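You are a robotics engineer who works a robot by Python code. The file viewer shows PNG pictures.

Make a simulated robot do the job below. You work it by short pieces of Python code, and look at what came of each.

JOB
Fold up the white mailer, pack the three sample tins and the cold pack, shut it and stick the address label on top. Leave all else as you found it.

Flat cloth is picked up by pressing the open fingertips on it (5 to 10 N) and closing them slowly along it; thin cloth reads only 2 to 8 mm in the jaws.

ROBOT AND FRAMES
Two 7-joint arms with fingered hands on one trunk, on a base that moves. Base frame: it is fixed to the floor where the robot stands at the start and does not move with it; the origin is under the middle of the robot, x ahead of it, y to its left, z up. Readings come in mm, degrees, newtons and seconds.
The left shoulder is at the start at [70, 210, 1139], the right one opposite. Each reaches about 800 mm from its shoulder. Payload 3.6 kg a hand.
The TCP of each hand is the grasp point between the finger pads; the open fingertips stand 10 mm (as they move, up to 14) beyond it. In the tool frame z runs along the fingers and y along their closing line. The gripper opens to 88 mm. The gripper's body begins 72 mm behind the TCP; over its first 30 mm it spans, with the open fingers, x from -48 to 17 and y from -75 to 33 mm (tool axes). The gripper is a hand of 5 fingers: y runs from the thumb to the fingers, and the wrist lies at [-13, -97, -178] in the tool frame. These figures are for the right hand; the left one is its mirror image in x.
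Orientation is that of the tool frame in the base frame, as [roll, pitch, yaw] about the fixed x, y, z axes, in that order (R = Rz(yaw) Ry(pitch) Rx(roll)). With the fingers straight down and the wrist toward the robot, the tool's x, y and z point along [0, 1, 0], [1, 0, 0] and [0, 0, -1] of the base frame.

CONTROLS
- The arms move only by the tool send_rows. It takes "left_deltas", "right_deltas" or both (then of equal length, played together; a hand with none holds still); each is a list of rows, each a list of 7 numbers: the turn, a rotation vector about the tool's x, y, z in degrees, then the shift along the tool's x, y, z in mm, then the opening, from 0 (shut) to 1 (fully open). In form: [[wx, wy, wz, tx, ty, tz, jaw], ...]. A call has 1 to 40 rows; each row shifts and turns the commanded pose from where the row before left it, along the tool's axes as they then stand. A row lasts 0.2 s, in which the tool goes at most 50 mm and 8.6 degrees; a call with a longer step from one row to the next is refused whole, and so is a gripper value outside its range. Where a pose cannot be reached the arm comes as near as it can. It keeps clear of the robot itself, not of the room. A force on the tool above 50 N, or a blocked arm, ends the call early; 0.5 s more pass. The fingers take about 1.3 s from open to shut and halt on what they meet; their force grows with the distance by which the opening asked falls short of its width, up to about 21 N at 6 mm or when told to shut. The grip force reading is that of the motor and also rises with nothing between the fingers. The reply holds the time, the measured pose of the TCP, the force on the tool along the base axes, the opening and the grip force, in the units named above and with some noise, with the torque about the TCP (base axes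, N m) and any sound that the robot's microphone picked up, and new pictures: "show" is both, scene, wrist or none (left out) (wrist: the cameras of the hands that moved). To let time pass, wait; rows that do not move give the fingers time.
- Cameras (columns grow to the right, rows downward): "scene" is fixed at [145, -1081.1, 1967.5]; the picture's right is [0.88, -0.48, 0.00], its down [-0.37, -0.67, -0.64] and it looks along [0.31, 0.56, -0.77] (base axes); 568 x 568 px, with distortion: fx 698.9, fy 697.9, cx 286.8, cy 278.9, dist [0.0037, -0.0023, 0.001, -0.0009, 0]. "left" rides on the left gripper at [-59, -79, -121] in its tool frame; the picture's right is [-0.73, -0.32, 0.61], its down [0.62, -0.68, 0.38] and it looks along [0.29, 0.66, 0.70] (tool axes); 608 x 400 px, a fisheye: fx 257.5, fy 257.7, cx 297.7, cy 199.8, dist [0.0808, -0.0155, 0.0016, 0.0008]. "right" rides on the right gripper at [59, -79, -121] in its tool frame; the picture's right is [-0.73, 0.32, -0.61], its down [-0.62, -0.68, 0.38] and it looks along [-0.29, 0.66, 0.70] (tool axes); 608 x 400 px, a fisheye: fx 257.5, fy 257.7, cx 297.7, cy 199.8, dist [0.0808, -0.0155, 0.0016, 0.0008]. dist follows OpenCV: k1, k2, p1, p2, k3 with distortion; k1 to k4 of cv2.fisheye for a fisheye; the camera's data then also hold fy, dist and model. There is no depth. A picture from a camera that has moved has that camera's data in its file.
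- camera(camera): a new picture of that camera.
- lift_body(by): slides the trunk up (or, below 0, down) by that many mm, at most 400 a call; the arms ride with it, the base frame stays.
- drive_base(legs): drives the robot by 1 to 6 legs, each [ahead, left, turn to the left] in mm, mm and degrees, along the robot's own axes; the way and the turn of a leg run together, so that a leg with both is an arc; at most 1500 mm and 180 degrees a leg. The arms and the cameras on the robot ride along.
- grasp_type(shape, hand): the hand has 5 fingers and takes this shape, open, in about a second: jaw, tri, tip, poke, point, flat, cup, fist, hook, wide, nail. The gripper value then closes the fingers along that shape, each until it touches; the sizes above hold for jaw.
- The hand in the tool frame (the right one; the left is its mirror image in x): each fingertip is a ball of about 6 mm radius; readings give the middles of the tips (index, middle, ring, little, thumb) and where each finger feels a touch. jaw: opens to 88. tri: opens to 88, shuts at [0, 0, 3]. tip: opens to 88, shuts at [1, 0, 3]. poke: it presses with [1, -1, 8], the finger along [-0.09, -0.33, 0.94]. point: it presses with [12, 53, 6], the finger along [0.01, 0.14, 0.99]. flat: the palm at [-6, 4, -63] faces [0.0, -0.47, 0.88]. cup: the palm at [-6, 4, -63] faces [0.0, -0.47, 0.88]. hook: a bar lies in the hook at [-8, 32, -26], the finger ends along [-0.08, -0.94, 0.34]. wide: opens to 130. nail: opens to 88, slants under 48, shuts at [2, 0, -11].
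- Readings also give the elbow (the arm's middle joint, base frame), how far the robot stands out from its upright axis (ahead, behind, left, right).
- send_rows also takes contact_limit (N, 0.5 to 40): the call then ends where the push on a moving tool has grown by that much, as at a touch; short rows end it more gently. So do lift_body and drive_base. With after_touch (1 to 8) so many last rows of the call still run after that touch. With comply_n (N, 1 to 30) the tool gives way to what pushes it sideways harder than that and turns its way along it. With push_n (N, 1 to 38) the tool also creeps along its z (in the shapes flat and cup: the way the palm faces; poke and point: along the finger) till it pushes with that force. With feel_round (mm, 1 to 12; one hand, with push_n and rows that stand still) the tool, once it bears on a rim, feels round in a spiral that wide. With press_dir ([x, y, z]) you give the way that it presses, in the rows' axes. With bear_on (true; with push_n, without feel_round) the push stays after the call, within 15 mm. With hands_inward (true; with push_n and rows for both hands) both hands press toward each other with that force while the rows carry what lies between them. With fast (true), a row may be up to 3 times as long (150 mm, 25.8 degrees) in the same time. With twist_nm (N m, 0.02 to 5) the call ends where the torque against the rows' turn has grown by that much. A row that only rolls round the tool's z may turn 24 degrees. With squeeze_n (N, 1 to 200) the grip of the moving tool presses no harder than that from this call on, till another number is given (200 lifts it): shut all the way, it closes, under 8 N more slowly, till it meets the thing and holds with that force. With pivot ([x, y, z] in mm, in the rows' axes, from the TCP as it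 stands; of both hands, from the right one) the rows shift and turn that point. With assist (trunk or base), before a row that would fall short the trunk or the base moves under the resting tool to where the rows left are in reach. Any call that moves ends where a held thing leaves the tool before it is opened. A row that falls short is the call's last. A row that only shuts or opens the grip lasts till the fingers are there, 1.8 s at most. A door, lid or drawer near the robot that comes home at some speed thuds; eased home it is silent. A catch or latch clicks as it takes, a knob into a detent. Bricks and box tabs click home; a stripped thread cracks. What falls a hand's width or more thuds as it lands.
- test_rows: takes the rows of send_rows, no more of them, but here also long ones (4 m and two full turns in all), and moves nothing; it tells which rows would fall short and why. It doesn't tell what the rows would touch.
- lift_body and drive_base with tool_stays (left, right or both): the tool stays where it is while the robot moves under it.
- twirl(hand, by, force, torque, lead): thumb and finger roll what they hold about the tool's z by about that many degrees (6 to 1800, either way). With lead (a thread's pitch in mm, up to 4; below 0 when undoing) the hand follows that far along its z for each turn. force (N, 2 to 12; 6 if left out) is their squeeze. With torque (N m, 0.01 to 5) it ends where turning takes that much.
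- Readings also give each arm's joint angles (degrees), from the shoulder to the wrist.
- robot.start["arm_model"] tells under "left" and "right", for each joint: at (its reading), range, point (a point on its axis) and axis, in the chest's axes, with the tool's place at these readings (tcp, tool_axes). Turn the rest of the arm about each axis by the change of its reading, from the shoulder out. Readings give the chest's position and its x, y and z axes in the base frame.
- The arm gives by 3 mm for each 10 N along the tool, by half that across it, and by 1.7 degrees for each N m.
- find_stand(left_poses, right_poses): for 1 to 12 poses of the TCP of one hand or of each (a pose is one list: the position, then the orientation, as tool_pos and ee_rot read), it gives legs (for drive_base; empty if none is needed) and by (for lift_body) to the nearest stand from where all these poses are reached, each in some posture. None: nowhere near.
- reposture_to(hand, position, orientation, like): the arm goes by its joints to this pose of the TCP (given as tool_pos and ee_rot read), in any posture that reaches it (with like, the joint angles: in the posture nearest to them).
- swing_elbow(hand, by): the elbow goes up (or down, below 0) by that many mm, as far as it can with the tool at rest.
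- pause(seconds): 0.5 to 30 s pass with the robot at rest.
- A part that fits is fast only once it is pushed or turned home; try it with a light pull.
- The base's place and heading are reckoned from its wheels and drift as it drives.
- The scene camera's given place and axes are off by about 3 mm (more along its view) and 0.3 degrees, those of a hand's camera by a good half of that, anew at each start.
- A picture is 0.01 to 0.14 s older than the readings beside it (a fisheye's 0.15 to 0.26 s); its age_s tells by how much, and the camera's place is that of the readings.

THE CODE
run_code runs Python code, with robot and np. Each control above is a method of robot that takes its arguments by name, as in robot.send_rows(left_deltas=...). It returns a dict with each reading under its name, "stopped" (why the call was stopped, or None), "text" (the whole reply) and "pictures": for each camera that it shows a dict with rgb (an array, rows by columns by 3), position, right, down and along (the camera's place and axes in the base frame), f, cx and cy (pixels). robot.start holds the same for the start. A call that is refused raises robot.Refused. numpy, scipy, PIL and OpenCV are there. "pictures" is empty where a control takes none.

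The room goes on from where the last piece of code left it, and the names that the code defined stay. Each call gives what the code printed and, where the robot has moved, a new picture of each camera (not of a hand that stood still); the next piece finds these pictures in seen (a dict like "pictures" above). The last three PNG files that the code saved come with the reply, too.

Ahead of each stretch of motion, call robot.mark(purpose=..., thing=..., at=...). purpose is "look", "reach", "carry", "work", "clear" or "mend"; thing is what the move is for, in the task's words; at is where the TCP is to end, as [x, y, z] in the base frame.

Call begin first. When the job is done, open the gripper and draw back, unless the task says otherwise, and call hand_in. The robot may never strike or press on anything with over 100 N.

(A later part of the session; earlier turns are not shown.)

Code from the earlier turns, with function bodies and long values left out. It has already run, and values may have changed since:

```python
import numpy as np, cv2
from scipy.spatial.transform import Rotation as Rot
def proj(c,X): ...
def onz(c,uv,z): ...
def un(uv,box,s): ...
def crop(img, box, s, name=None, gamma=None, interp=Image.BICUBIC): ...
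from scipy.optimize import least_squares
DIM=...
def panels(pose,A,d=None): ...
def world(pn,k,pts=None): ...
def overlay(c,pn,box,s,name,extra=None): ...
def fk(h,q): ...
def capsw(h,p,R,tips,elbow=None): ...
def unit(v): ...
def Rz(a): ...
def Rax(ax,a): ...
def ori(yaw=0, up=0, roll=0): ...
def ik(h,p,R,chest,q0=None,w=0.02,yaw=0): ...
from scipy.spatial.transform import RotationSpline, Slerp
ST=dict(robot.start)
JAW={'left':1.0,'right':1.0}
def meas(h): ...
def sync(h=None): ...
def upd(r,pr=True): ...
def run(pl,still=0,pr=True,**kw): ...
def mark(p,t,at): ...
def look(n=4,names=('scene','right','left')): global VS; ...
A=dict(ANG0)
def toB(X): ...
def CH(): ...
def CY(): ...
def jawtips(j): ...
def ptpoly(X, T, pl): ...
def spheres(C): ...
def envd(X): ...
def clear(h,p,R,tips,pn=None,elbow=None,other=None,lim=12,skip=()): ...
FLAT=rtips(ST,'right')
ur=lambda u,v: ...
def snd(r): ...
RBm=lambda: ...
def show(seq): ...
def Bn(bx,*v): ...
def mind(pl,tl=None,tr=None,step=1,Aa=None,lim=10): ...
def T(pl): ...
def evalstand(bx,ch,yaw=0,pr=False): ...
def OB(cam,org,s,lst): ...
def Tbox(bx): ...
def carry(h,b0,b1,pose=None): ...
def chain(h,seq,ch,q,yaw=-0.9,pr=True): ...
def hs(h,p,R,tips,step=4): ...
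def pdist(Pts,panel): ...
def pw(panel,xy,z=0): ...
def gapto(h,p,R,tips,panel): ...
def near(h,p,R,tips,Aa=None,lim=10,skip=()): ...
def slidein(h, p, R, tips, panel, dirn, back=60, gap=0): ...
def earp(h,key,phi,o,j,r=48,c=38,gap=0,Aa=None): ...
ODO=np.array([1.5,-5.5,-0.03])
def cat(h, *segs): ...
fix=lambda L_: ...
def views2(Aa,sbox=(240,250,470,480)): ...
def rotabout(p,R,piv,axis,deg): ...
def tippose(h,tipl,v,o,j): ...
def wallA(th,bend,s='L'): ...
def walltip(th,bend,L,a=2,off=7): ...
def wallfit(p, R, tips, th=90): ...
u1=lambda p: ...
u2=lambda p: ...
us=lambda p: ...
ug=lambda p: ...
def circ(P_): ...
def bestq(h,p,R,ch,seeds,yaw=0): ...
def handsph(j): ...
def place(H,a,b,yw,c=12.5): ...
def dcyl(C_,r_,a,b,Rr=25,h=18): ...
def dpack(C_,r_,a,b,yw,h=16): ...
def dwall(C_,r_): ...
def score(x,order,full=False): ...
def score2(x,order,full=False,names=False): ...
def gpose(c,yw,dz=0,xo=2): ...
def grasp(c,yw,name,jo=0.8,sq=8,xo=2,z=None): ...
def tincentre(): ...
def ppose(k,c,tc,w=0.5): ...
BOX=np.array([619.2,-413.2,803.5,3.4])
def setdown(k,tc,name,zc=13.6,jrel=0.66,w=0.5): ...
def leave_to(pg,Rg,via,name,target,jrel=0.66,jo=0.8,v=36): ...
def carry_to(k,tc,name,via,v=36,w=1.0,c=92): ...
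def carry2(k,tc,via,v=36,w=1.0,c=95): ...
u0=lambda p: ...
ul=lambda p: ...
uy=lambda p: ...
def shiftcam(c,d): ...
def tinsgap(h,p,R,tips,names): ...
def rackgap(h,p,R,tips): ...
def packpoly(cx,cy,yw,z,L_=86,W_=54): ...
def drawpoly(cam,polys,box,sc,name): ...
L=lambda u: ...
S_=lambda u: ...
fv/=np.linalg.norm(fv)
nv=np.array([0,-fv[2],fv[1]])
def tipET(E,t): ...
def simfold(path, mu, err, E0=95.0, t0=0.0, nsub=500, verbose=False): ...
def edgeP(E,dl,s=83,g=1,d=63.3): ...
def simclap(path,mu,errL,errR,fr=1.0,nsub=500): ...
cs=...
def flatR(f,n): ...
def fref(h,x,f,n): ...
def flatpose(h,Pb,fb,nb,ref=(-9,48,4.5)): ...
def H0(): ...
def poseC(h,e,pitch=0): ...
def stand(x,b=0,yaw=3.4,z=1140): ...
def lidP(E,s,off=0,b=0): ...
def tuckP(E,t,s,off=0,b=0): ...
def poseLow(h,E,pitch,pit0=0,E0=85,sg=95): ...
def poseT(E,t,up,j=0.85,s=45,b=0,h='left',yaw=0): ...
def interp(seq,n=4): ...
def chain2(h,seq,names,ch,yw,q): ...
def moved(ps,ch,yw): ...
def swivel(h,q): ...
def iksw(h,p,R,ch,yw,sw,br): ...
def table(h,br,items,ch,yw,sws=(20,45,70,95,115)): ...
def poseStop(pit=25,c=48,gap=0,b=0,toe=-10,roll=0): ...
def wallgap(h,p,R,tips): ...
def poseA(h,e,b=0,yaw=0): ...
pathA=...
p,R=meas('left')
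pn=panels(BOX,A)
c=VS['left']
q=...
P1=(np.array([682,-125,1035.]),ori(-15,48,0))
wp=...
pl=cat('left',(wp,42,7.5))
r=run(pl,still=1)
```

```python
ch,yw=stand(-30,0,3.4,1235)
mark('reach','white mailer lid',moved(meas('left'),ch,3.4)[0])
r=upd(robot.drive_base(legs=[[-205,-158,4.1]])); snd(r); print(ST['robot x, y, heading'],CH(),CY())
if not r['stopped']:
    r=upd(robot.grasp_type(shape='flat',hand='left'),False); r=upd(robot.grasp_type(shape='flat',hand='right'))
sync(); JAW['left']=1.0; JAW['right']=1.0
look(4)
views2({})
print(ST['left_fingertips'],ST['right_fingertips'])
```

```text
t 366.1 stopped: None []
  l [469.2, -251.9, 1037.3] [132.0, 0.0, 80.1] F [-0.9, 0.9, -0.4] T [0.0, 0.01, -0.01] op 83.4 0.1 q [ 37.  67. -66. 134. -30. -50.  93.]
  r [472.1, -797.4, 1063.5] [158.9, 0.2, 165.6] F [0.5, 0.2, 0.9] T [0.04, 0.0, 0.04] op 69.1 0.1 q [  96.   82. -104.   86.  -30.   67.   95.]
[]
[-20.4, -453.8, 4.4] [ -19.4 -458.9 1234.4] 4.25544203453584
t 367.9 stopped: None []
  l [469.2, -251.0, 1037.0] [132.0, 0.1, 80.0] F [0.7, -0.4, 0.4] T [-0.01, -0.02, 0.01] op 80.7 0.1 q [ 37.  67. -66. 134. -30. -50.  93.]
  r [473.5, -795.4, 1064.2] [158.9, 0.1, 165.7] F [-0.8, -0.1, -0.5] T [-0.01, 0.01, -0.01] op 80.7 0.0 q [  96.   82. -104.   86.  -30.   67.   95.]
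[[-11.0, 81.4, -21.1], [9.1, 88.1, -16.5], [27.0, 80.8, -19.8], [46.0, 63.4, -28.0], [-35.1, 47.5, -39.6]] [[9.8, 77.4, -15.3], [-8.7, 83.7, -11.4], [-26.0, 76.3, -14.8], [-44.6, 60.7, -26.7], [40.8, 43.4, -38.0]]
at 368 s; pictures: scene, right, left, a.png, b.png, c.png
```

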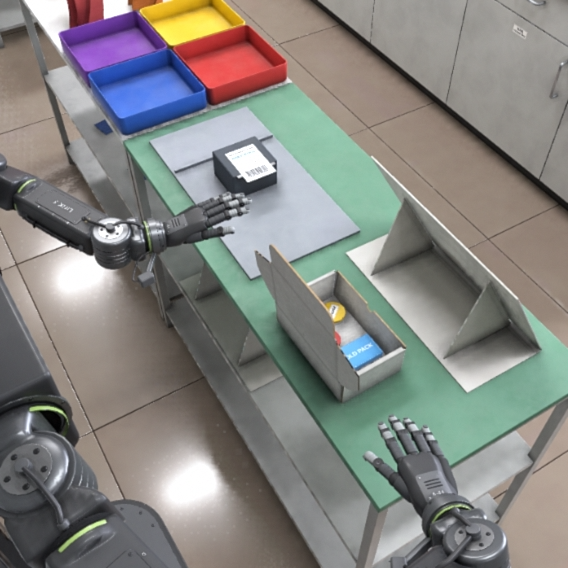

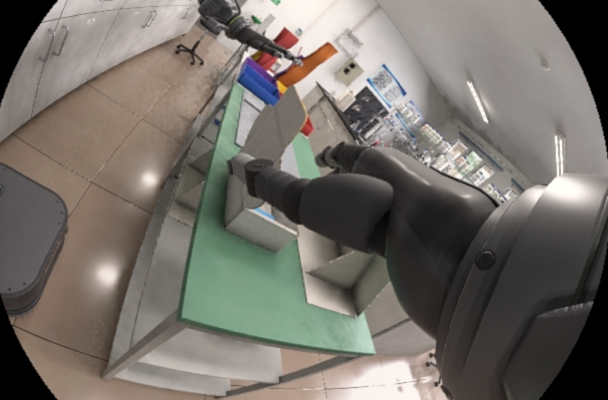

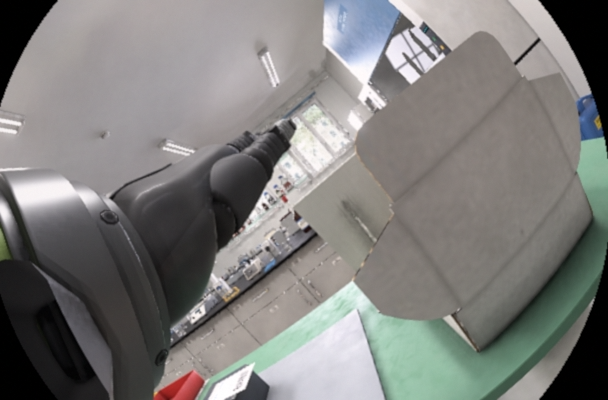

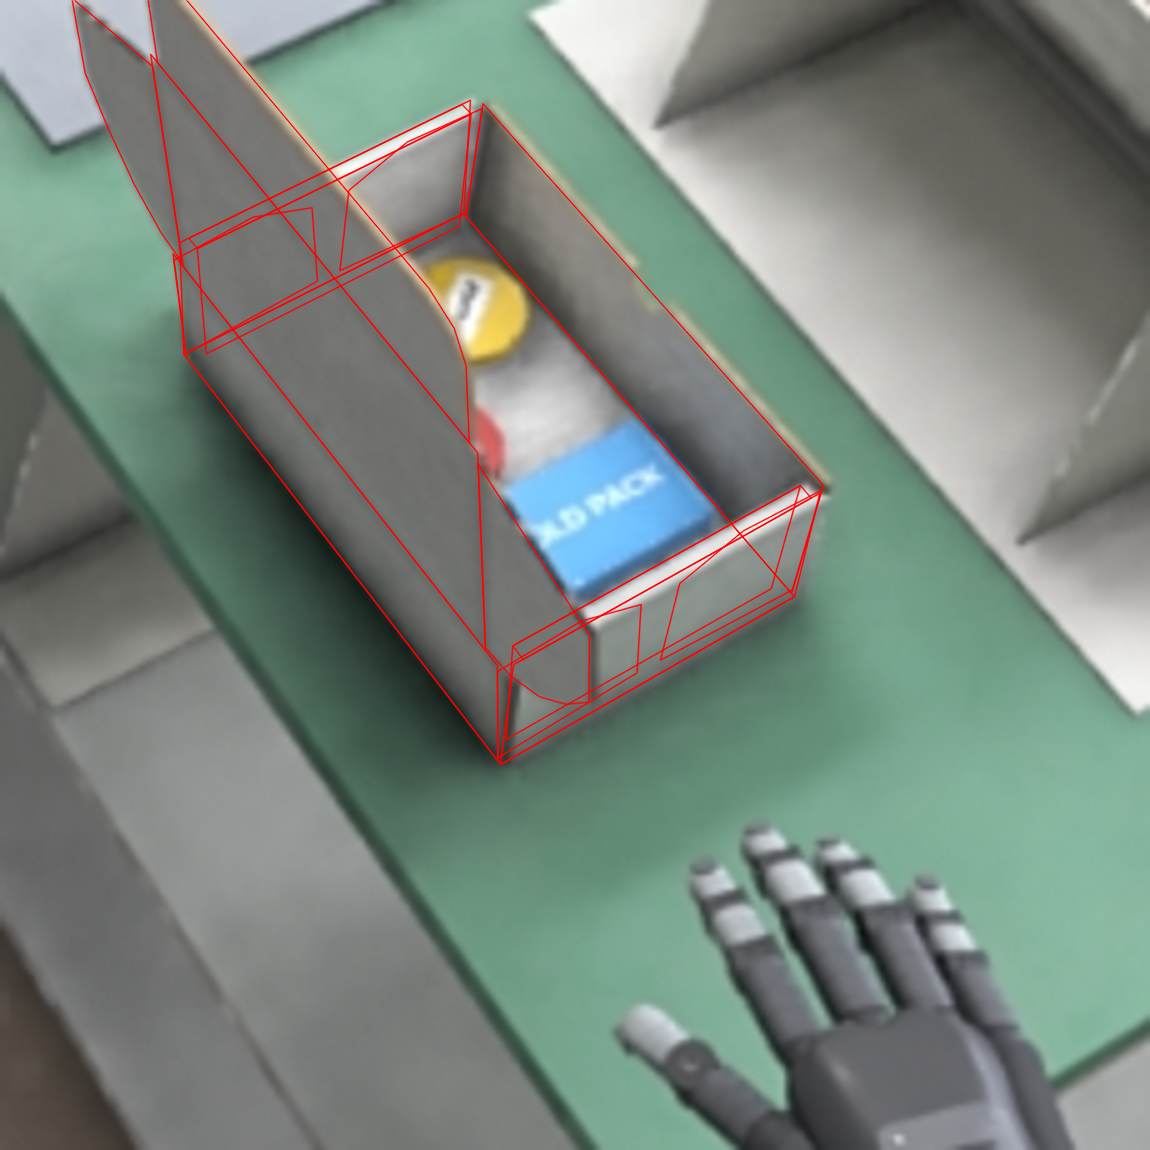

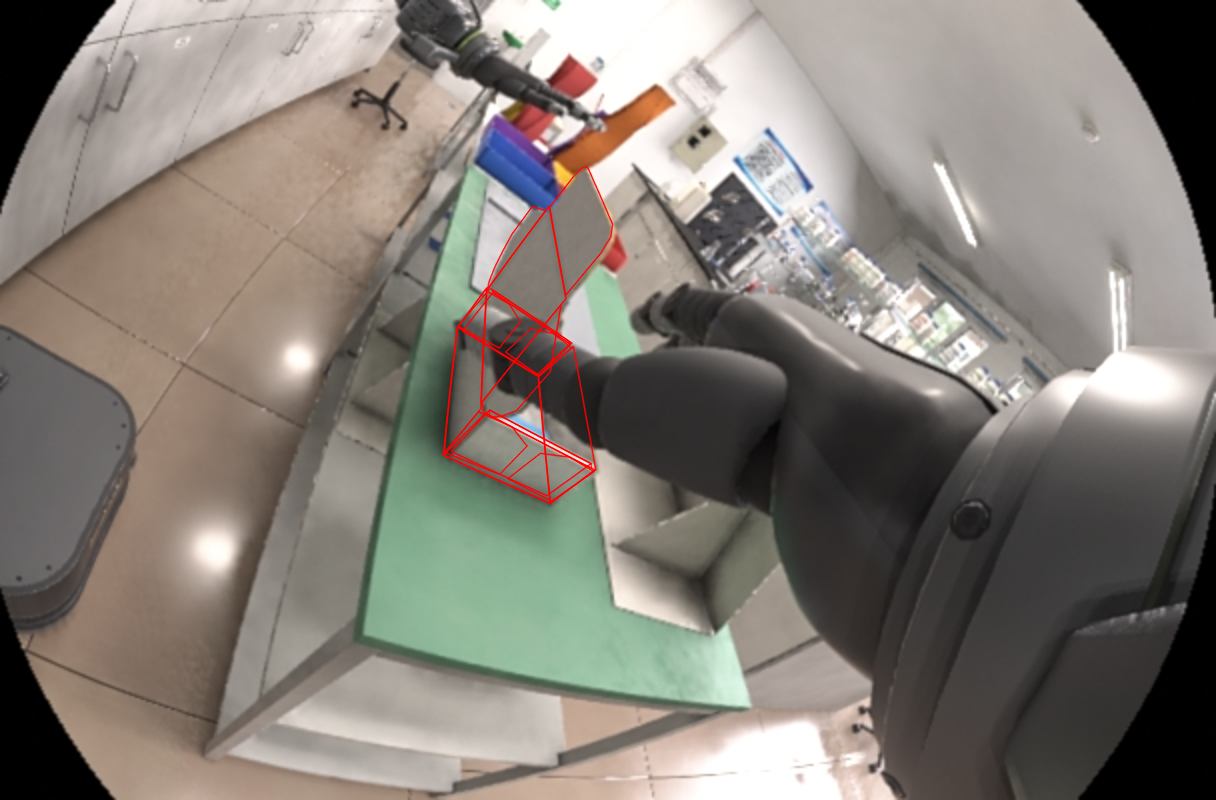

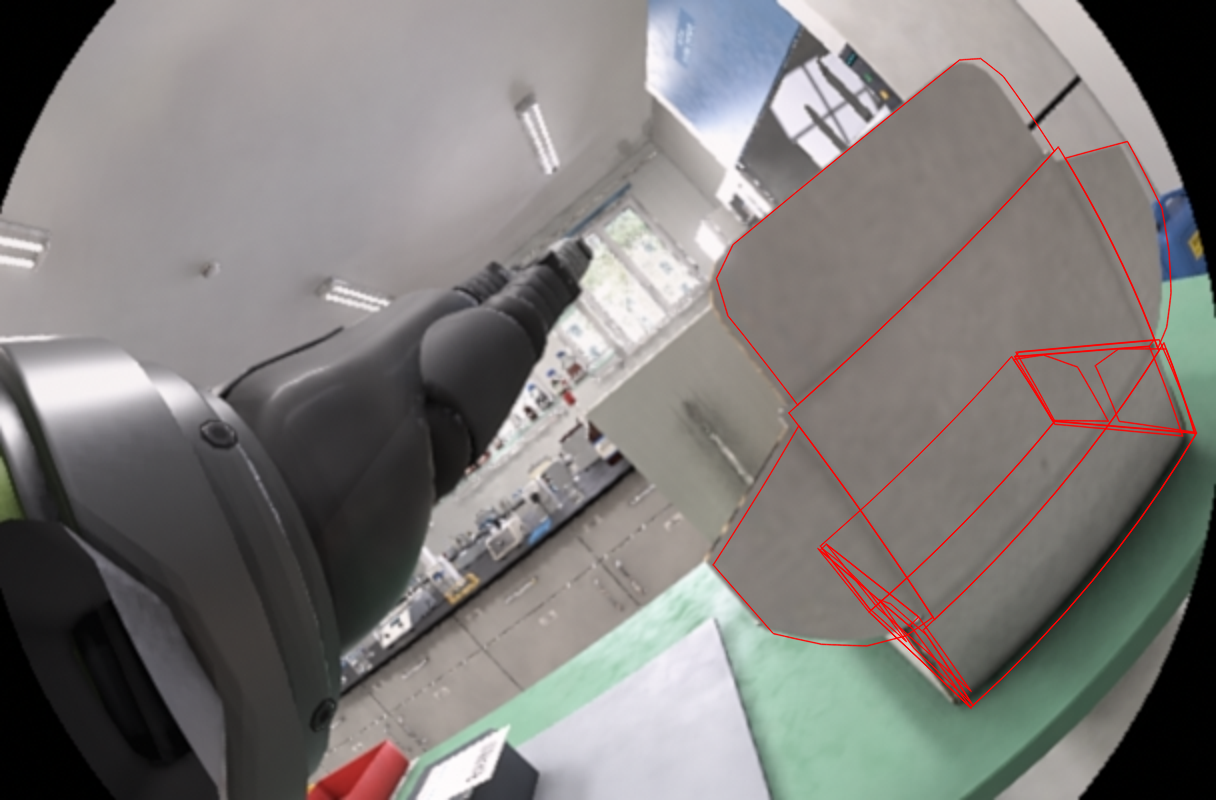

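```python
crop(VS['left']['rgb'],(340,15,608,365),4,'c.png'); crop(VS['right']['rgb'],(200,70,330,260),6,'b.png'); crop(VS['scene']['rgb'],(240,235,420,410),6,'a.png')
print(DIM)
```

```text
{'W': 113.77457719336623, 'D': 69.87815904796084, 'Hf': 71.17995235255684, 'Hb': 72.5151984625245, 'We': 112.0, 'Le': 64.59242288635423, 'e0': 2.5, 'e1': 68.09647620890027, 'ec': 53.60305377141572, 'ecl': 27.266305781569912, 'So': 72.8, 'Ds': 70.0, 'Sp': 6.5, 'Si': 70.27705728028731, 'Di0': 65.8052318393734, 'Di1': 63.07703536561084, 'Ll': 133.65516880242, 'Wl': 104.5, 'Ld': 63.338457821825415, 'Lt': 66.14167060404573, 'Wt': 99.63477244433211, 'sb': 108.93015002462487, 'sa0': 22.0, 'sa1': 50.0}
at 368 s; pictures: c.png, b.png, a.png
```

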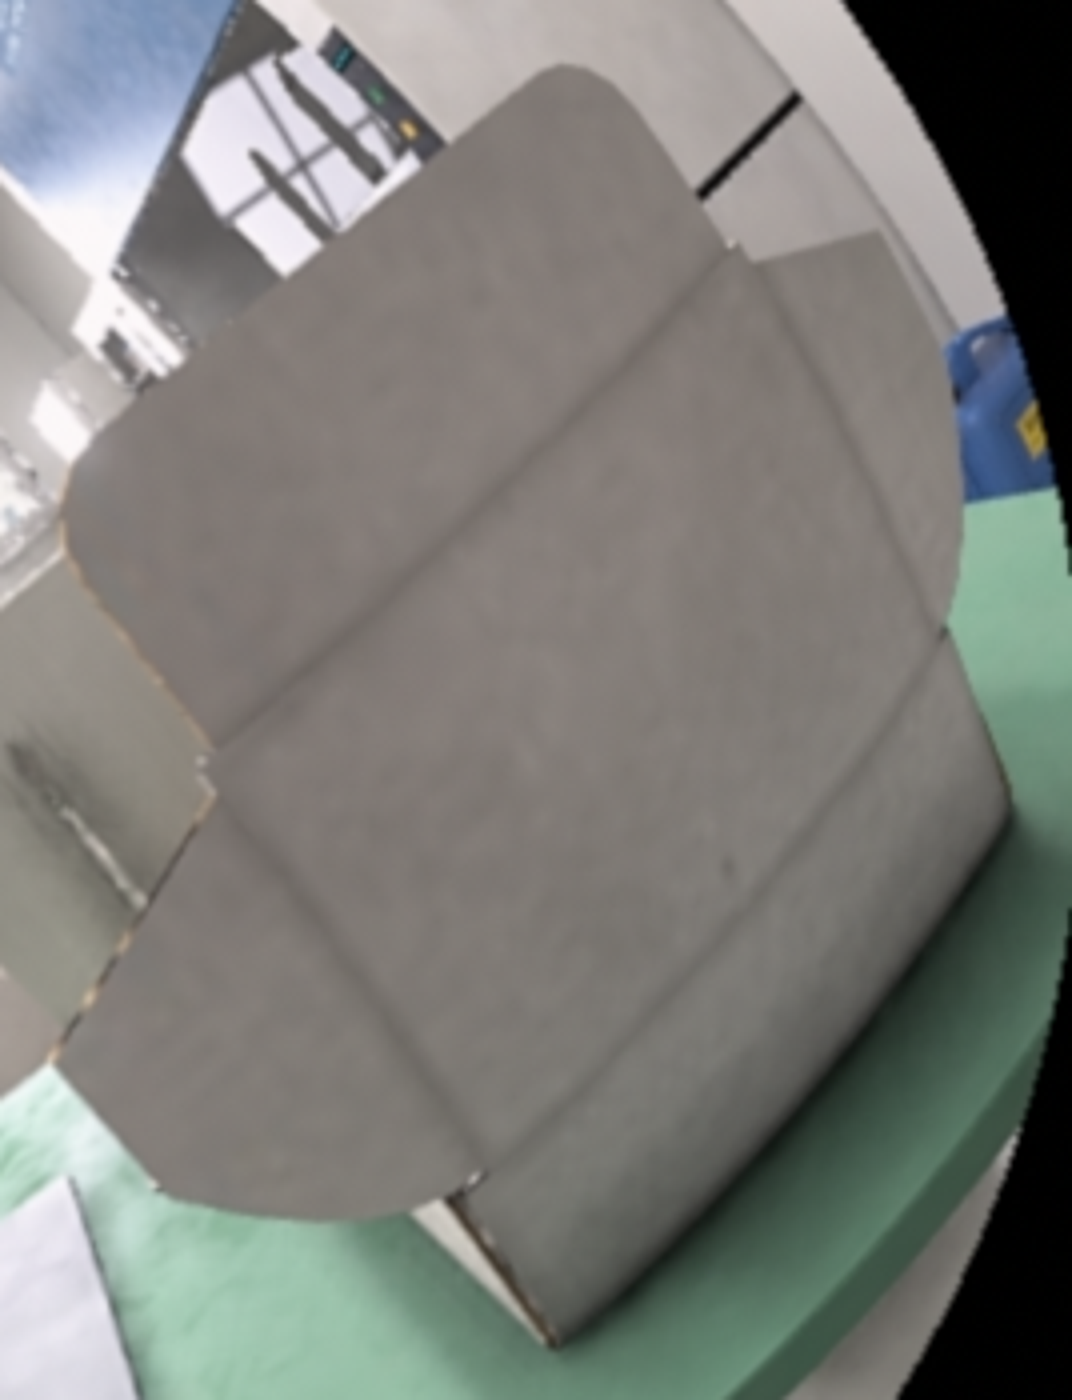

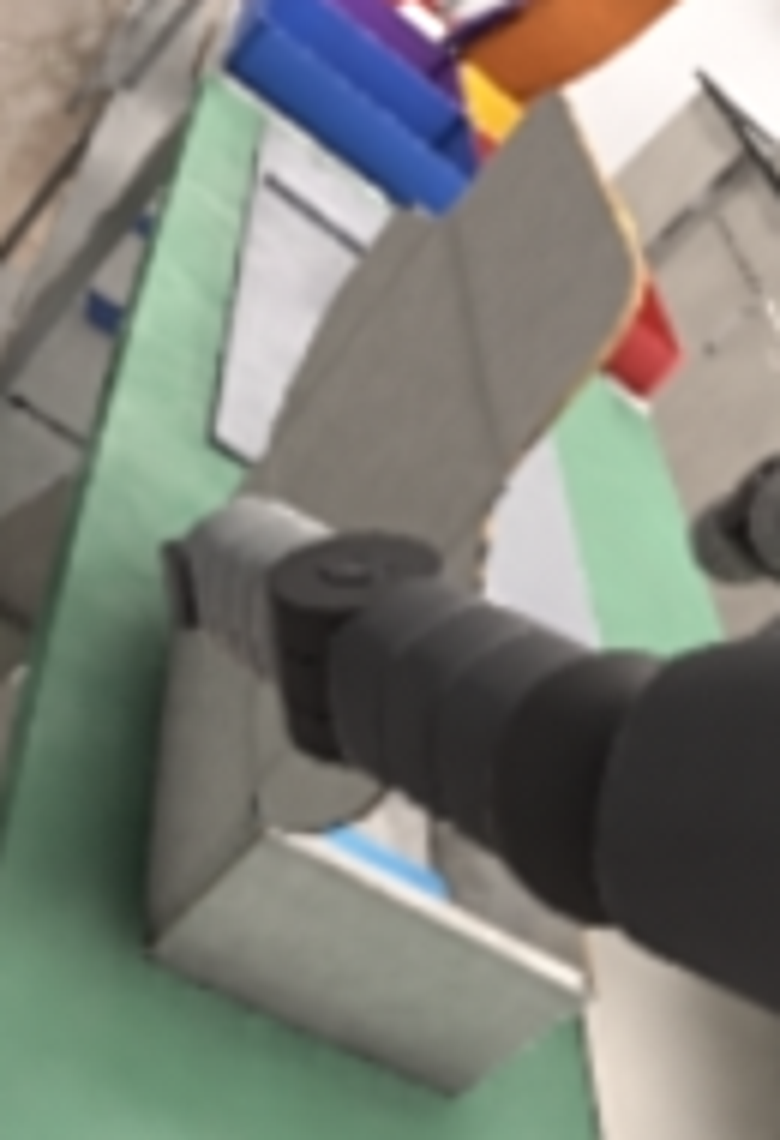

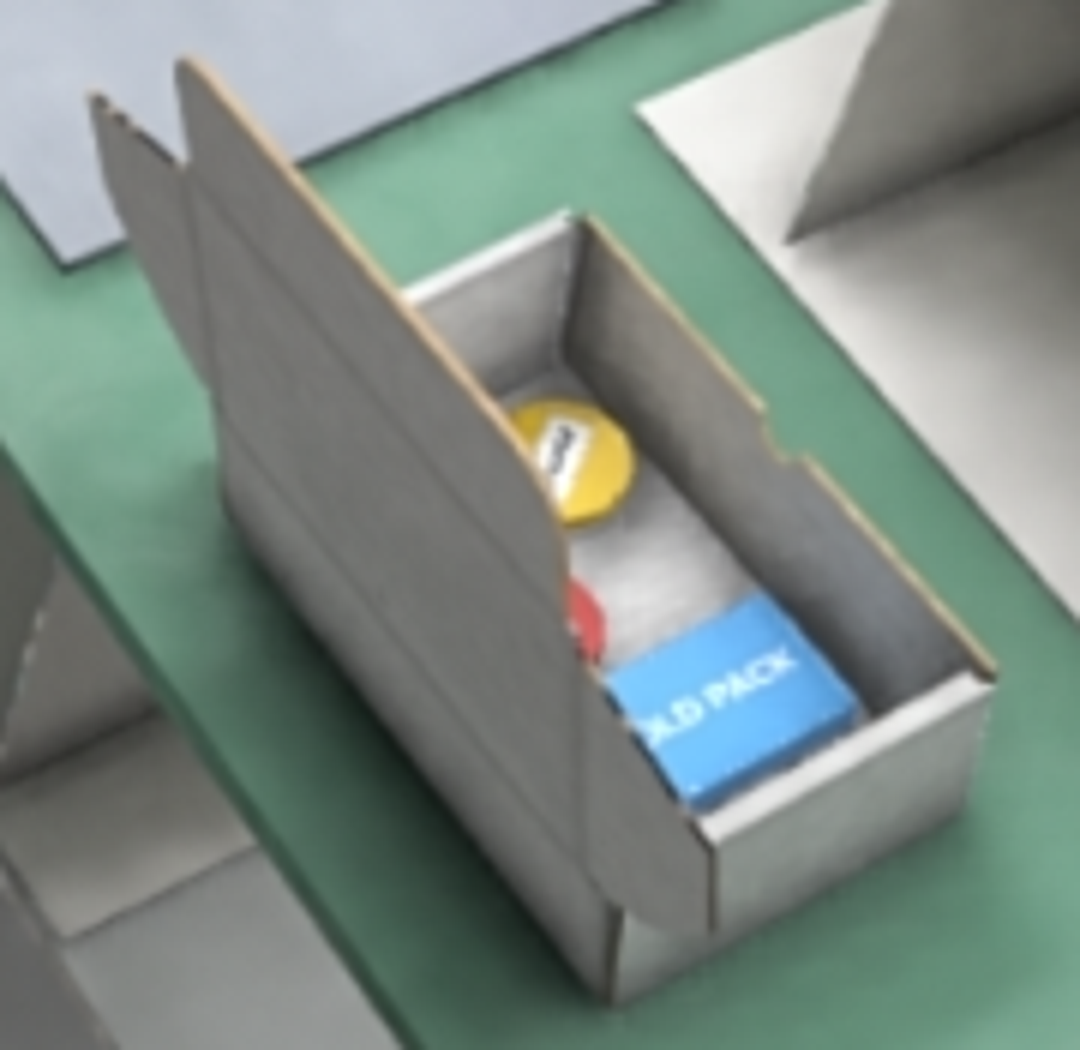

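```python
D_,W_=DIM['D'],DIM['W'];xb=-D_-DIM['Hb'];xl=xb-DIM['Ll'];xt=xl-DIM['Lt'];xf=D_+DIM['Hf'];yd=104.5+DIM['Ld'];yo=W_+DIM['So']
def fitE(obs,free,pf=(0,1,2,3),sc=True,pwt=0.02,apply=False):
    # obs: (camname,org,s,[(uv,panel,xy) or (uv,panel,xy0,xy1)])
    b0=np.r_[BOX[:4],0,0].astype(float);nf=len(free);npf=len(pf)
    def mk(v):
        b=b0.copy();b[list(pf)]+=v[nf:nf+npf];return b,dict(A,**dict(zip(free,v[:nf]))),(v[nf+npf:] if sc else np.zeros(2))
    def f(v):
        b,a2,sh=mk(v);pn=panels(b,a2);o=[]
        for cn,org,s,lst in obs:
            c=VS[cn];w=1 if cn=='scene' else 0.8;off=np.r_[sh,0] if cn=='scene' else 0
            for e in lst:
                uv=np.array(un(e[0],org,s))
                if len(e)==3: o+=list((proj(c,world(pn,e[1],[e[2]])+off)[0]-uv)*w)
                else:
                    U=proj(c,world(pn,e[1],list(np.linspace(e[2],e[3],25)))+off);i=min(np.linalg.norm(U-uv,axis=1).argmin(),23);t_=unit(U[i+1]-U[i]);o.append(w*(t_[0]*(uv-U[i])[1]-t_[1]*(uv-U[i])[0]))
        return np.r_[o,(v[:nf]-v0[:nf])*0.02,v[nf:nf+npf]*pwt,sh*0.1]
    v0=np.r_[[A[k] for k in free],np.zeros(npf+(2 if sc else 0))].astype(float);s=least_squares(f,v0,loss='soft_l1');b,a2,sh=mk(s.x)
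    print(np.round(b,1),{k:round(float(a2[k]),1) for k in free},'scene shift',np.round(sh,1),'\nres',np.round(s.fun[:-(nf+npf+2)],1))
    if apply: BOX[:4]=b[:4];A.update({k:float(a2[k]) for k in free})
    return b,a2,sh
TE=('tuck',(xt,-80),(xt,80))
obs=[('left',(340,15),4,[((48,1060),'dL',(xb-104,yd)),((158,1190),'dL',(xb-58,yd)),((198,765),'lid',(xl,104.5)),((215,795),'lid',(xl+7,104.5)),((485,1177),'lid',(xb,104.5)),((556,1350),'base',(-D_,W_)),((1013,812),'base',(-D_,-W_)),((948,627),'B',(xb,-112)),((877,230),'dR',(xb-104,-yd)),((752,262),'lid',(xl+7,-104.5)),((738,243),'lid',(xl,-104.5)),((285,277),*TE),((440,152),*TE),((160,380),*TE)]),
('right',(200,70),6,[((150,950),'base',(-D_,-W_)),((455,1097),'base',(D_,-W_)),((582,997),'oR',(70,-yo)),((270,832),'oR',(-70,-yo)),((400,207),'dL',(xb-104,yd)),((590,150),*TE),((625,225),*TE),((445,215),'lid',(xl,99.6)),((505,478),'lid',(xl,-99.6))]),
('scene',(240,235),6,[((93,95),'dL',(xb-104,yd)),((712,845),'dR',(xb-104,-yd)),((712,930),'dR',(xb-58,-yd)),((612,1003),'base',(-D_,-W_)),((222,510),'base',(-D_,W_)),((995,672),'F',(xf,-112)),((585,217),'F',(xf,112)),((300,178),*TE),((500,420),*TE)])]
b,a2,sh=fitE(obs,['F','B','lid','tuck','dL','dR'])
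b,a2,sh=fitE(obs,['F','B','lid'])
```

```text
[ 623.6 -413.2  804.3    3.2    0.     0. ] {'F': 87.2, 'B': 85.8, 'lid': -1.3, 'tuck': -0.8, 'dL': 1.8, 'dR': 0.7} scene shift [-3.9 -3.5] 
res [ 0.1  0.3  1.6  1.   0.   0.9  0.5 -0.   0.3 -0.7  0.8 -0.6  0.1 -0.8 -0.1  0.5 -0.   0.1  0.1  0.6  0.2 -0.1  0.3  0.2  0.3 -0.3 -0.6  1.2 -1.   1.9 -1.   0.5 -1.6  1.5 -0.1 -1.2 -0.9  1.9 -1.1
  0.6 -1.2  0.6 -2.2  0.1  0.7  0.2 -0.1 -0.9  0.2  1.   0.2 -0.4 -0.1  0.1 -0.8  0.4  0.2]
[ 623.6 -413.3  804.3    3.2    0.     0. ] {'F': 87.4, 'B': 86.6, 'lid': -2.4} scene shift [-3.8 -3.5] 
res [ 0.4  0.9  2.   1.5  0.   0.9  0.5 -0.1 -0.1 -1.2  0.8 -0.7  0.1 -0.8 -0.5  0.5  0.3 -0.   0.1  0.6  0.2 -0.1  0.3  0.2  0.3 -0.3 -0.6  1.2 -0.9  1.9 -0.9  0.5 -1.6  1.1 -0.3 -1.3 -1.1  2.  -1.
  0.6 -1.2  0.  -1.8 -0.1  1.   0.1  0.  -0.8  0.3  1.2  0.2 -0.4  0.   0.1 -0.7 -0.  -0.2]
at 368 s; pictures: none, as the robot has not moved
```

```python
BOX[:4]=[623.6,-413.2,804.0,3.2]; A.update(F=87,B=86,lid=-1.5,tuck=-0.5,dL=1,dR=1); ODO=ODO+np.array([-3.9,-3.5,0])
def poseA(h,e,b=10,yaw=-12,roll=2):
    E,t,th,lift=e;tp=tipET(E,t);Rp=Rax((0,1,0),th)@Rz(yaw)@Rax((1,0,0),roll)@Rax((0,1,0),-7)
    return flatpose(h,H0()+[tp[0],b,tp[1]+lift],Rp@np.array([1,0,0.]),Rp@np.array([0,0,-1.]),ref=(-9,42,5.5))
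def poseC(h,e,pitch=15,s=85):
    E,dl,ps,off=e;g=1 if h=='left' else -1;ps0=np.radians(ps);p=H0()+edgeP(E,dl,s=s,g=g)-off*np.array([np.sin(ps0),-g*np.cos(ps0),0])
    Rp=Rz(g*ps)@Rax((0,1,0),pitch)@Rz(g*7)
    return flatpose(h,p,Rp@np.array([1,0,0.]),Rp@np.array([0,-g,0.]),ref=(-9,43,4.8))
pathB=[(95.5,0,25,12),(95.5,1,25,0),(90,6,24,0),(86,16,17,0),(85,30,8,0),(85,45,3,0),(85,60,0,0),(85,75,-3,0),(85,90,-6,0)]
o=simclap(pathB,[c_[0] for c_ in cs],[c_[1] for c_ in cs],[c_[2] for c_ in cs])
for j_,c_ in enumerate(cs): print(c_,' | '.join('%.0f %.0f %.0f u%.0f,%.0f'%tuple(r_[:5]) for r_ in o[1:,j_]),np.round(o[-1,j_,5:]))
ch,yw=CH(),CY()
table('right',-1,[('C0',poseC('right',(95.5,0,25,25))),('C4',poseC('right',pathB[4])),('C9',poseC('right',pathB[-1]))],ch,yw,sws=(5,20,35,50))
table('left',-1,[('A0',poseA('left',pathA[0])),('A5',poseA('left',pathA[5])),('A9',poseA('left',pathA[-1]))],ch,yw,sws=(20,45,70,95))
pR,RR=poseC('right',(95.5,0,25,25)); qT,e,m=iksw('right',pR,RR,ch,yw,28,-1); print(np.round(qT),pR,Rot.from_matrix(RR).as_euler('xyz',degrees=True))
q0=np.array(ST['right_joint angles'],float)
def fkw(h,q):
    T_,P_=fk(h,q); return Rz(CY())@T_[:3,3]+CH(),Rz(CY())@T_[:3,:3],Rz(CY())@P_[3]+CH()
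for t_ in np.linspace(0,1,11):
    p_,R_,el=fkw('right',q0+(qT-q0)*t_); print(np.round(p_),np.round(el),clear('right',p_,R_,FLAT,panels(BOX,A),elbow=el,lim=50))
```

```text
(0.25, (0, 0, 0), (0, 0, 0)) 89 4 4 u-0,-0 | 85 13 13 u-0,-0 | 85 27 27 u-0,-0 | 85 43 43 u-0,-0 | 86 58 58 u-0,-0 | 86 74 74 u-1,-1 | 87 89 89 u-1,-1 [2. 0.]
(0.25, (0, 3, 0), (0, 3, 0)) 89 0 9 u-6,5 | 85 8 18 u-6,5 | 85 21 32 u-6,5 | 85 35 49 u-6,5 | 85 49 67 u-6,4 | 87 64 82 u-6,-0 | 89 80 97 u-5,-5 [ 1. -6.]
(0.25, (3, 3, 0), (-3, -3, 0)) 92 5 0 u-8,-7 | 85 11 7 u-8,-6 | 85 24 20 u-8,-6 | 87 41 36 u-8,-6 | 88 57 53 u-9,-5 | 89 72 69 u-9,-4 | 90 86 85 u-10,-4 [1. 1.]
(0.25, (-3, -3, 0), (0, 3, 0)) 87 5 7 u7,6 | 85 15 17 u7,6 | 84 30 32 u7,6 | 85 45 47 u7,5 | 85 61 62 u7,4 | 85 76 77 u6,4 | 85 92 92 u6,3 [ 3. -1.]
(0.6, (0, 0, 0), (0, 0, 0)) 89 5 5 u-0,-0 | 85 13 13 u-0,-0 | 85 27 27 u-1,-1 | 85 43 43 u-1,-1 | 85 58 58 u-1,-1 | 85 74 74 u-1,-1 | 85 89 89 u-1,-1 [-0.  0.]
(0.6, (0, 3, 0), (0, 3, 0)) 89 3 6 u-2,1 | 85 12 14 u-2,1 | 85 25 29 u-2,1 | 85 41 44 u-2,1 | 85 56 61 u-2,1 | 85 70 77 u-2,-0 | 86 86 92 u-2,-1 [-0. -0.]
(0.6, (3, 3, 0), (-3, -3, 0)) 92 5 0 u-7,-7 | 85 11 6 u-8,-6 | 85 24 19 u-8,-6 | 85 41 35 u-8,-7 | 85 59 51 u-8,-7 | 85 76 65 u-9,-7 | 86 91 79 u-11,-6 [-6.  7.]
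(0.6, (-3, -3, 0), (0, 3, 0)) 91 8 9 u5,2 | 87 18 18 u4,1 | 86 31 31 u4,1 | 86 47 46 u4,0 | 85 62 61 u4,0 | 85 77 76 u3,0 | 85 92 91 u3,-0 [0. 0.]
  C0     |  27 ( -36 -47  133) |  26 ( -37 -55  146) |  13 ( -36 -62  159) |   2 ( -34 -70  170)
  C4     |  26 (  -2 -36  101) |  35 ( -10 -37  122) |  31 ( -17 -40  141) |  14 ( -22 -45  158)
  C9     |  25 (  23 -35   77) |  36 (  16 -32   97) |  44 (   5 -29  120) |  28 (  -6 -30  144)
  A0     |  35 ( -81 -31   79) |  30 ( -72 -51   86) |  11 ( -62 -70   96) |  -6 ( -50 -87  107)
  A5     |  22 ( -13 -59   29) |  18 ( -10 -63   52) |  15 (  -6 -66   75) |  14 (  -1 -67   97)
  A9     |   9 (   1 -72   25) |  11 (  10 -70   46) |  16 (  18 -65   66) |  23 (  23 -58   87)
[  6.  22. -35. 117. -37. -59. 153.] [ 531.7 -543.2  979. ] [-125.1  -75.   -21.8]
[ 473. -796. 1066.] [ 157. -957. 1236.] []
[ 507. -736. 1051.] [ 187. -946. 1227.] []
[ 531. -670. 1036.] [ 214. -932. 1209.] []
[ 544. -604. 1026.] [ 235. -915. 1183.] ['tuck-t0 50']
[ 548. -544. 1021.] [ 248. -896. 1150.] ['tuck-t4 16']
[ 549. -496. 1024.] [ 252. -876. 1113.] ['tuck-t4 3']
[ 548. -464. 1029.] [ 246. -854. 1074.] ['lid-palm 28', 'tuck-palm -12', 'dR-palm 33']
[ 549. -454. 1033.] [ 229. -831. 1036.] ['lid-palm 10', 'tuck-palm -15', 'dR-palm 17']
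[ 550. -465. 1029.] [ 204. -808. 1001.] ['lid-palm 8', 'tuck-t4 -6', 'dR-palm 8']
[ 547. -497. 1012.] [ 169. -784.  971.] ['lid-palm 28', 'tuck-t4 22', 'dR-f3 -7']
[ 532. -543.  979.] [ 128. -759.  949.] ['dR-t3 27']
at 368 s; pictures: none, as the robot has not moved
```

```python
pn=panels(BOX,A)
def mingap(h,p,R,tips,el=None):
    X,r_,nm=spheres(capsw(h,p,R,tips,el));ds=dict(envd(X))
    for k,(T_,pl_) in pn.items(): ds[k]=ptpoly(X.copy(),T_,pl_)
    return min((dd-r_).min() for dd in ds.values())
for da,db,dz,sw in [(-60,-120,20,28),(-60,-170,20,28),(-100,-130,20,28),(-100,-170,20,28),(-40,-200,20,28),(-100,-130,20,40)]:
    p_=pR+RBm()@np.array([da,db,dz]);qT,e,m=iksw('right',p_,RR,ch,yw,sw,-1)
    G=[];DV=[]
    for t_ in np.linspace(0,1,13):
        a_,R_,el=fkw('right',q0+(qT-q0)*t_);G.append(mingap('right',a_,R_,FLAT,el));u_=unit(p_-meas('right')[0]);d_=a_-p_;DV.append(np.linalg.norm(d_-u_*(d_@u_)))
    print((da,db,dz,sw),np.round(p_),np.round(qT),round(m),'gap',round(min(G)),'dev',round(max(DV)))
```

```text
(-60, -120, 20, 28) [ 478. -666.  999.] [-18.  22.  -3. 133. -16. -43. 131.] 11 gap 32 dev 171
(-60, -170, 20, 28) [ 481. -716.  999.] [-20.  19.   9. 130.   1. -38. 115.] 14 gap 67 dev 252
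(-100, -130, 20, 28) [ 439. -679.  999.] [-28.  19.   2. 138. -14. -39. 127.] 6 gap 27 dev 199
(-100, -170, 20, 28) [ 441. -719.  999.] [-28.  14.  13. 136.   5. -35. 110.] 8 gap 61 dev 275
(-40, -200, 20, 28) [ 503. -745.  999.] [-16.  19.  14. 125.  11. -37. 107.] 19 gap 102 dev 285
(-100, -130, 20, 40) [ 439. -679.  999.] [-28.  30.  -2. 138. -23. -43. 144.] 6 gap 9 dev 159
at 368 s; pictures: none, as the robot has not moved
```

```python
res=[]
for da,db,dz in [(-40,-120,20),(-20,-160,30),(-50,-150,40),(0,-200,30),(-60,-90,40)]:
  for toe,pit in [(25,15),(10,30),(0,20),(30,35)]:
    for sw in (30,50,65):
        R_T=poseC('right',(95.5,0,toe,25),pit)[1];p_=pR+RBm()@np.array([da,db,dz]);qT,e,m=iksw('right',p_,R_T,ch,yw,sw,-1)
        if m<10 or e>2: continue
        G=[];DV=[];u_=unit(p_-meas('right')[0]);zz=[]
        for t_ in np.linspace(0,1,9):
            a_,R_,el=fkw('right',q0+(qT-q0)*t_);G.append(mingap('right',a_,R_,FLAT,el));d_=a_-p_;DV.append(np.linalg.norm(d_-u_*(d_@u_)))
        res.append((round(min(G)),round(max(DV)),(da,db,dz,toe,pit,sw),np.round(qT).tolist()))
for r_ in sorted(res,key=lambda x:x[1]-x[0])[:12]: print(r_)
```

```text
(144, 135, (-20, -160, 30, 10, 30, 65), [-7.0, 56.0, -4.0, 123.0, 29.0, -42.0, 131.0])
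(158, 150, (0, -200, 30, 30, 35, 65), [3.0, 58.0, -13.0, 123.0, 16.0, -60.0, 154.0])
(131, 126, (-20, -160, 30, 30, 35, 65), [5.0, 57.0, -20.0, 129.0, 10.0, -67.0, 161.0])
(161, 158, (0, -200, 30, 10, 30, 65), [-6.0, 57.0, -1.0, 115.0, 39.0, -38.0, 120.0])
(132, 130, (-50, -150, 40, 10, 30, 65), [-15.0, 56.0, 2.0, 130.0, 27.0, -45.0, 133.0])
(162, 162, (0, -200, 30, 0, 20, 65), [-8.0, 55.0, 1.0, 108.0, 63.0, -23.0, 87.0])
(74, 82, (-60, -90, 40, 0, 20, 65), [-13.0, 55.0, -8.0, 131.0, 14.0, -32.0, 134.0])
(104, 115, (-40, -120, 20, 10, 30, 65), [-6.0, 56.0, -11.0, 129.0, 17.0, -45.0, 141.0])
(99, 112, (-40, -120, 20, 0, 20, 65), [-12.0, 53.0, -6.0, 123.0, 24.0, -26.0, 123.0])
(146, 180, (-20, -160, 30, 0, 20, 50), [-10.0, 42.0, 7.0, 117.0, 52.0, -34.0, 88.0])
(141, 176, (-20, -160, 30, 10, 30, 50), [-7.0, 44.0, 4.0, 123.0, 33.0, -49.0, 115.0])
(122, 162, (-20, -160, 30, 30, 35, 50), [0.0, 44.0, -9.0, 129.0, 10.0, -69.0, 146.0])
at 368 s; pictures: none, as the robot has not moved
```

```python
R_T=poseC('right',(95.5,0,12,25),27)[1];p_=pR+RBm()@np.array([-30,-125,20]);qT,e,m=iksw('right',p_,R_T,ch,yw,53,-1)
G=[];DV=[];u_=unit(p_-meas('right')[0])
for t_ in np.linspace(0,1,13):
    a_,R_,el=fkw('right',q0+(qT-q0)*t_);G.append(mingap('right',a_,R_,FLAT,el));d_=a_-p_;DV.append(np.linalg.norm(d_-u_*(d_@u_)))
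print(np.round(qT),m,min(G),max(DV))
assert min(G)>85 and max(DV)<175
mark('reach','white mailer dust flap',p_)
try:
    r=upd(robot.reposture_to(hand='right',position=p_.tolist(),orientation=Rot.from_matrix(R_T).as_euler('xyz',degrees=True).tolist(),like=qT.tolist())); snd(r); sync()
except robot.Refused as e_: print('refused',e_)
```

```text
[ -8.  45.  -6. 127.  16. -47. 130.] 16.89408388981012 96.93265802742593 140.86583500923444
t 371.8 stopped: None []
  l [469.1, -250.5, 1036.9] [132.0, 0.1, 80.1] F [0.2, -0.2, 0.0] T [0.0, -0.03, -0.01] op 80.7 0.0 q [ 37.  67. -66. 134. -30. -50.  93.]
  r [509.0, -669.6, 998.5] [-124.5, -62.9, -9.3] F [-1.0, -0.6, 0.3] T [0.03, -0.02, 0.01] op 0.0 0.0 q [ -7.  51. -10. 127.  13. -45. 139.]
[]
at 372 s; pictures: scene, right
```

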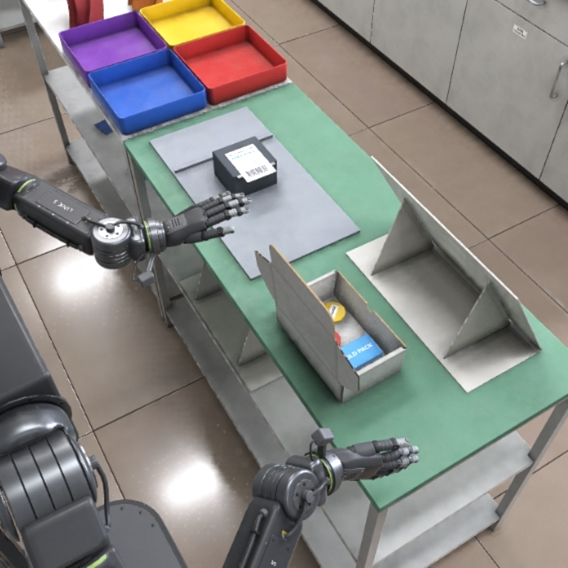

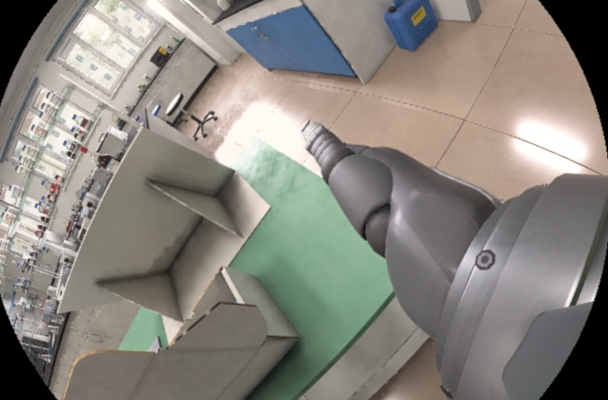

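```python
for h in ('left','right'):
    v=np.array(ST[h+'_fingertips'],float); print(h,np.round(np.c_[v[:,0],v@fv,v@nv+57.3],1).tolist())
sync(); JAW['left']=1.0; JAW['right']=0.8
pathA=[(98,0,-35,6),(95.5,0,-35,0),(90,2,-32,0),(84,5,-25,-1),(83,15,-12,-1),(85,30,0,0),(86,45,8,0),(87,60,13,0),(88,75,16,0),(89,92,19,0)]
pA0=poseA('left',pathA[0])
mid=(pA0[0]+RBm()@np.array([-22,55,22]),Slerp([0,1],Rot.from_matrix([meas('left')[1],pA0[1]]))(0.7).as_matrix(),1.0)
plA=cat('left',([mid,(*pA0,1.0)],32,6))
for e in plA['left']: print(np.round(toB(e[0])),near('left',e[0],e[1],FLAT,lim=40))
full={'left':plA['left']+[(*poseA('left',e),1.0) for e in pathA[1:]]}
print(T(full))
```

```text
left [[-11.0, 61.9, 0.3], [9.1, 69.9, 1.2], [27.0, 61.9, 1.8], [46.5, 41.8, 0.2], [-33.8, 23.7, -0.8]]
right [[8.4, 60.9, 6.2], [-9.3, 71.0, 1.6], [-27.9, 62.9, 0.9], [-46.4, 40.7, 0.6], [33.8, 24.0, 0.0]]
[-143.  157.  233.] []
[-138.  129.  233.] []
[-132.  101.  232.] ['tuck-t0 36']
[-124.   73.  231.] ['tuck-t0 36']
[-115.   46.  227.] ['tuck-t3 27']
[-105.   22.  216.] ['tuck-t3 15']
[-100.   10.  209.] ['tuck-t3 7']
test 16 rows: every row is in reach
left fingertips at the last pose, as now bent (base frame): [[633.0, -426.0, 1008.0], [645.0, -408.0, 1004.0], [639.0, -389.0, 1005.0], [623.0, -367.0, 1010.0], [593.0, -443.0, 1017.0]]
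True
at 372 s; pictures: scene
```

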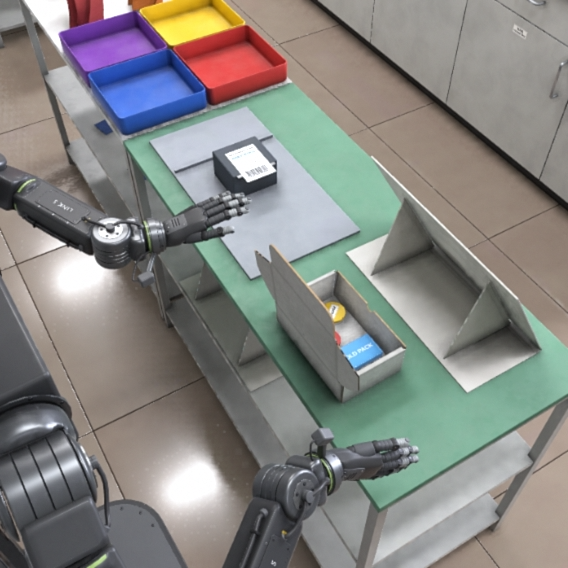

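```python
mark('reach','white mailer tuck flap',pA0[0])
r=run(plA,still=1)
look(3); views2({},sbox=(200,180,430,410))
print(swivel('left',np.array(ST['left_joint angles'])), gapto('left',*meas('left'),FLAT,panels(BOX,A)['tuck']))
```

```text
t 374.0 stopped: None ["left joints allow a turn about the tool's z of: [220.0, -80.0]"]
  l [522.5, -409.2, 1011.5] [110.3, -8.3, 84.3] F [0.3, 0.6, 0.1] T [0.01, -0.01, 0.03] op 80.7 0.0 q [ 35.  28. -75. 106. -69. -61.  92.]
  r [508.7, -671.1, 998.2] [-124.5, -62.8, -9.3] F [0.1, 0.5, -0.1] T [-0.02, 0.01, -0.01] op 0.0 0.0 q [ -7.  50. -10. 127.  12. -44. 139.]
   err left [-1.  -0.9 -1.5] 0.3 deg
57.21409613788821 (np.float64(6.3752573357761175), np.str_('t3'), array([-354.2,   45.3,   -5.6]))
at 374 s; pictures: scene, left, a.png, b.png, c.png
```

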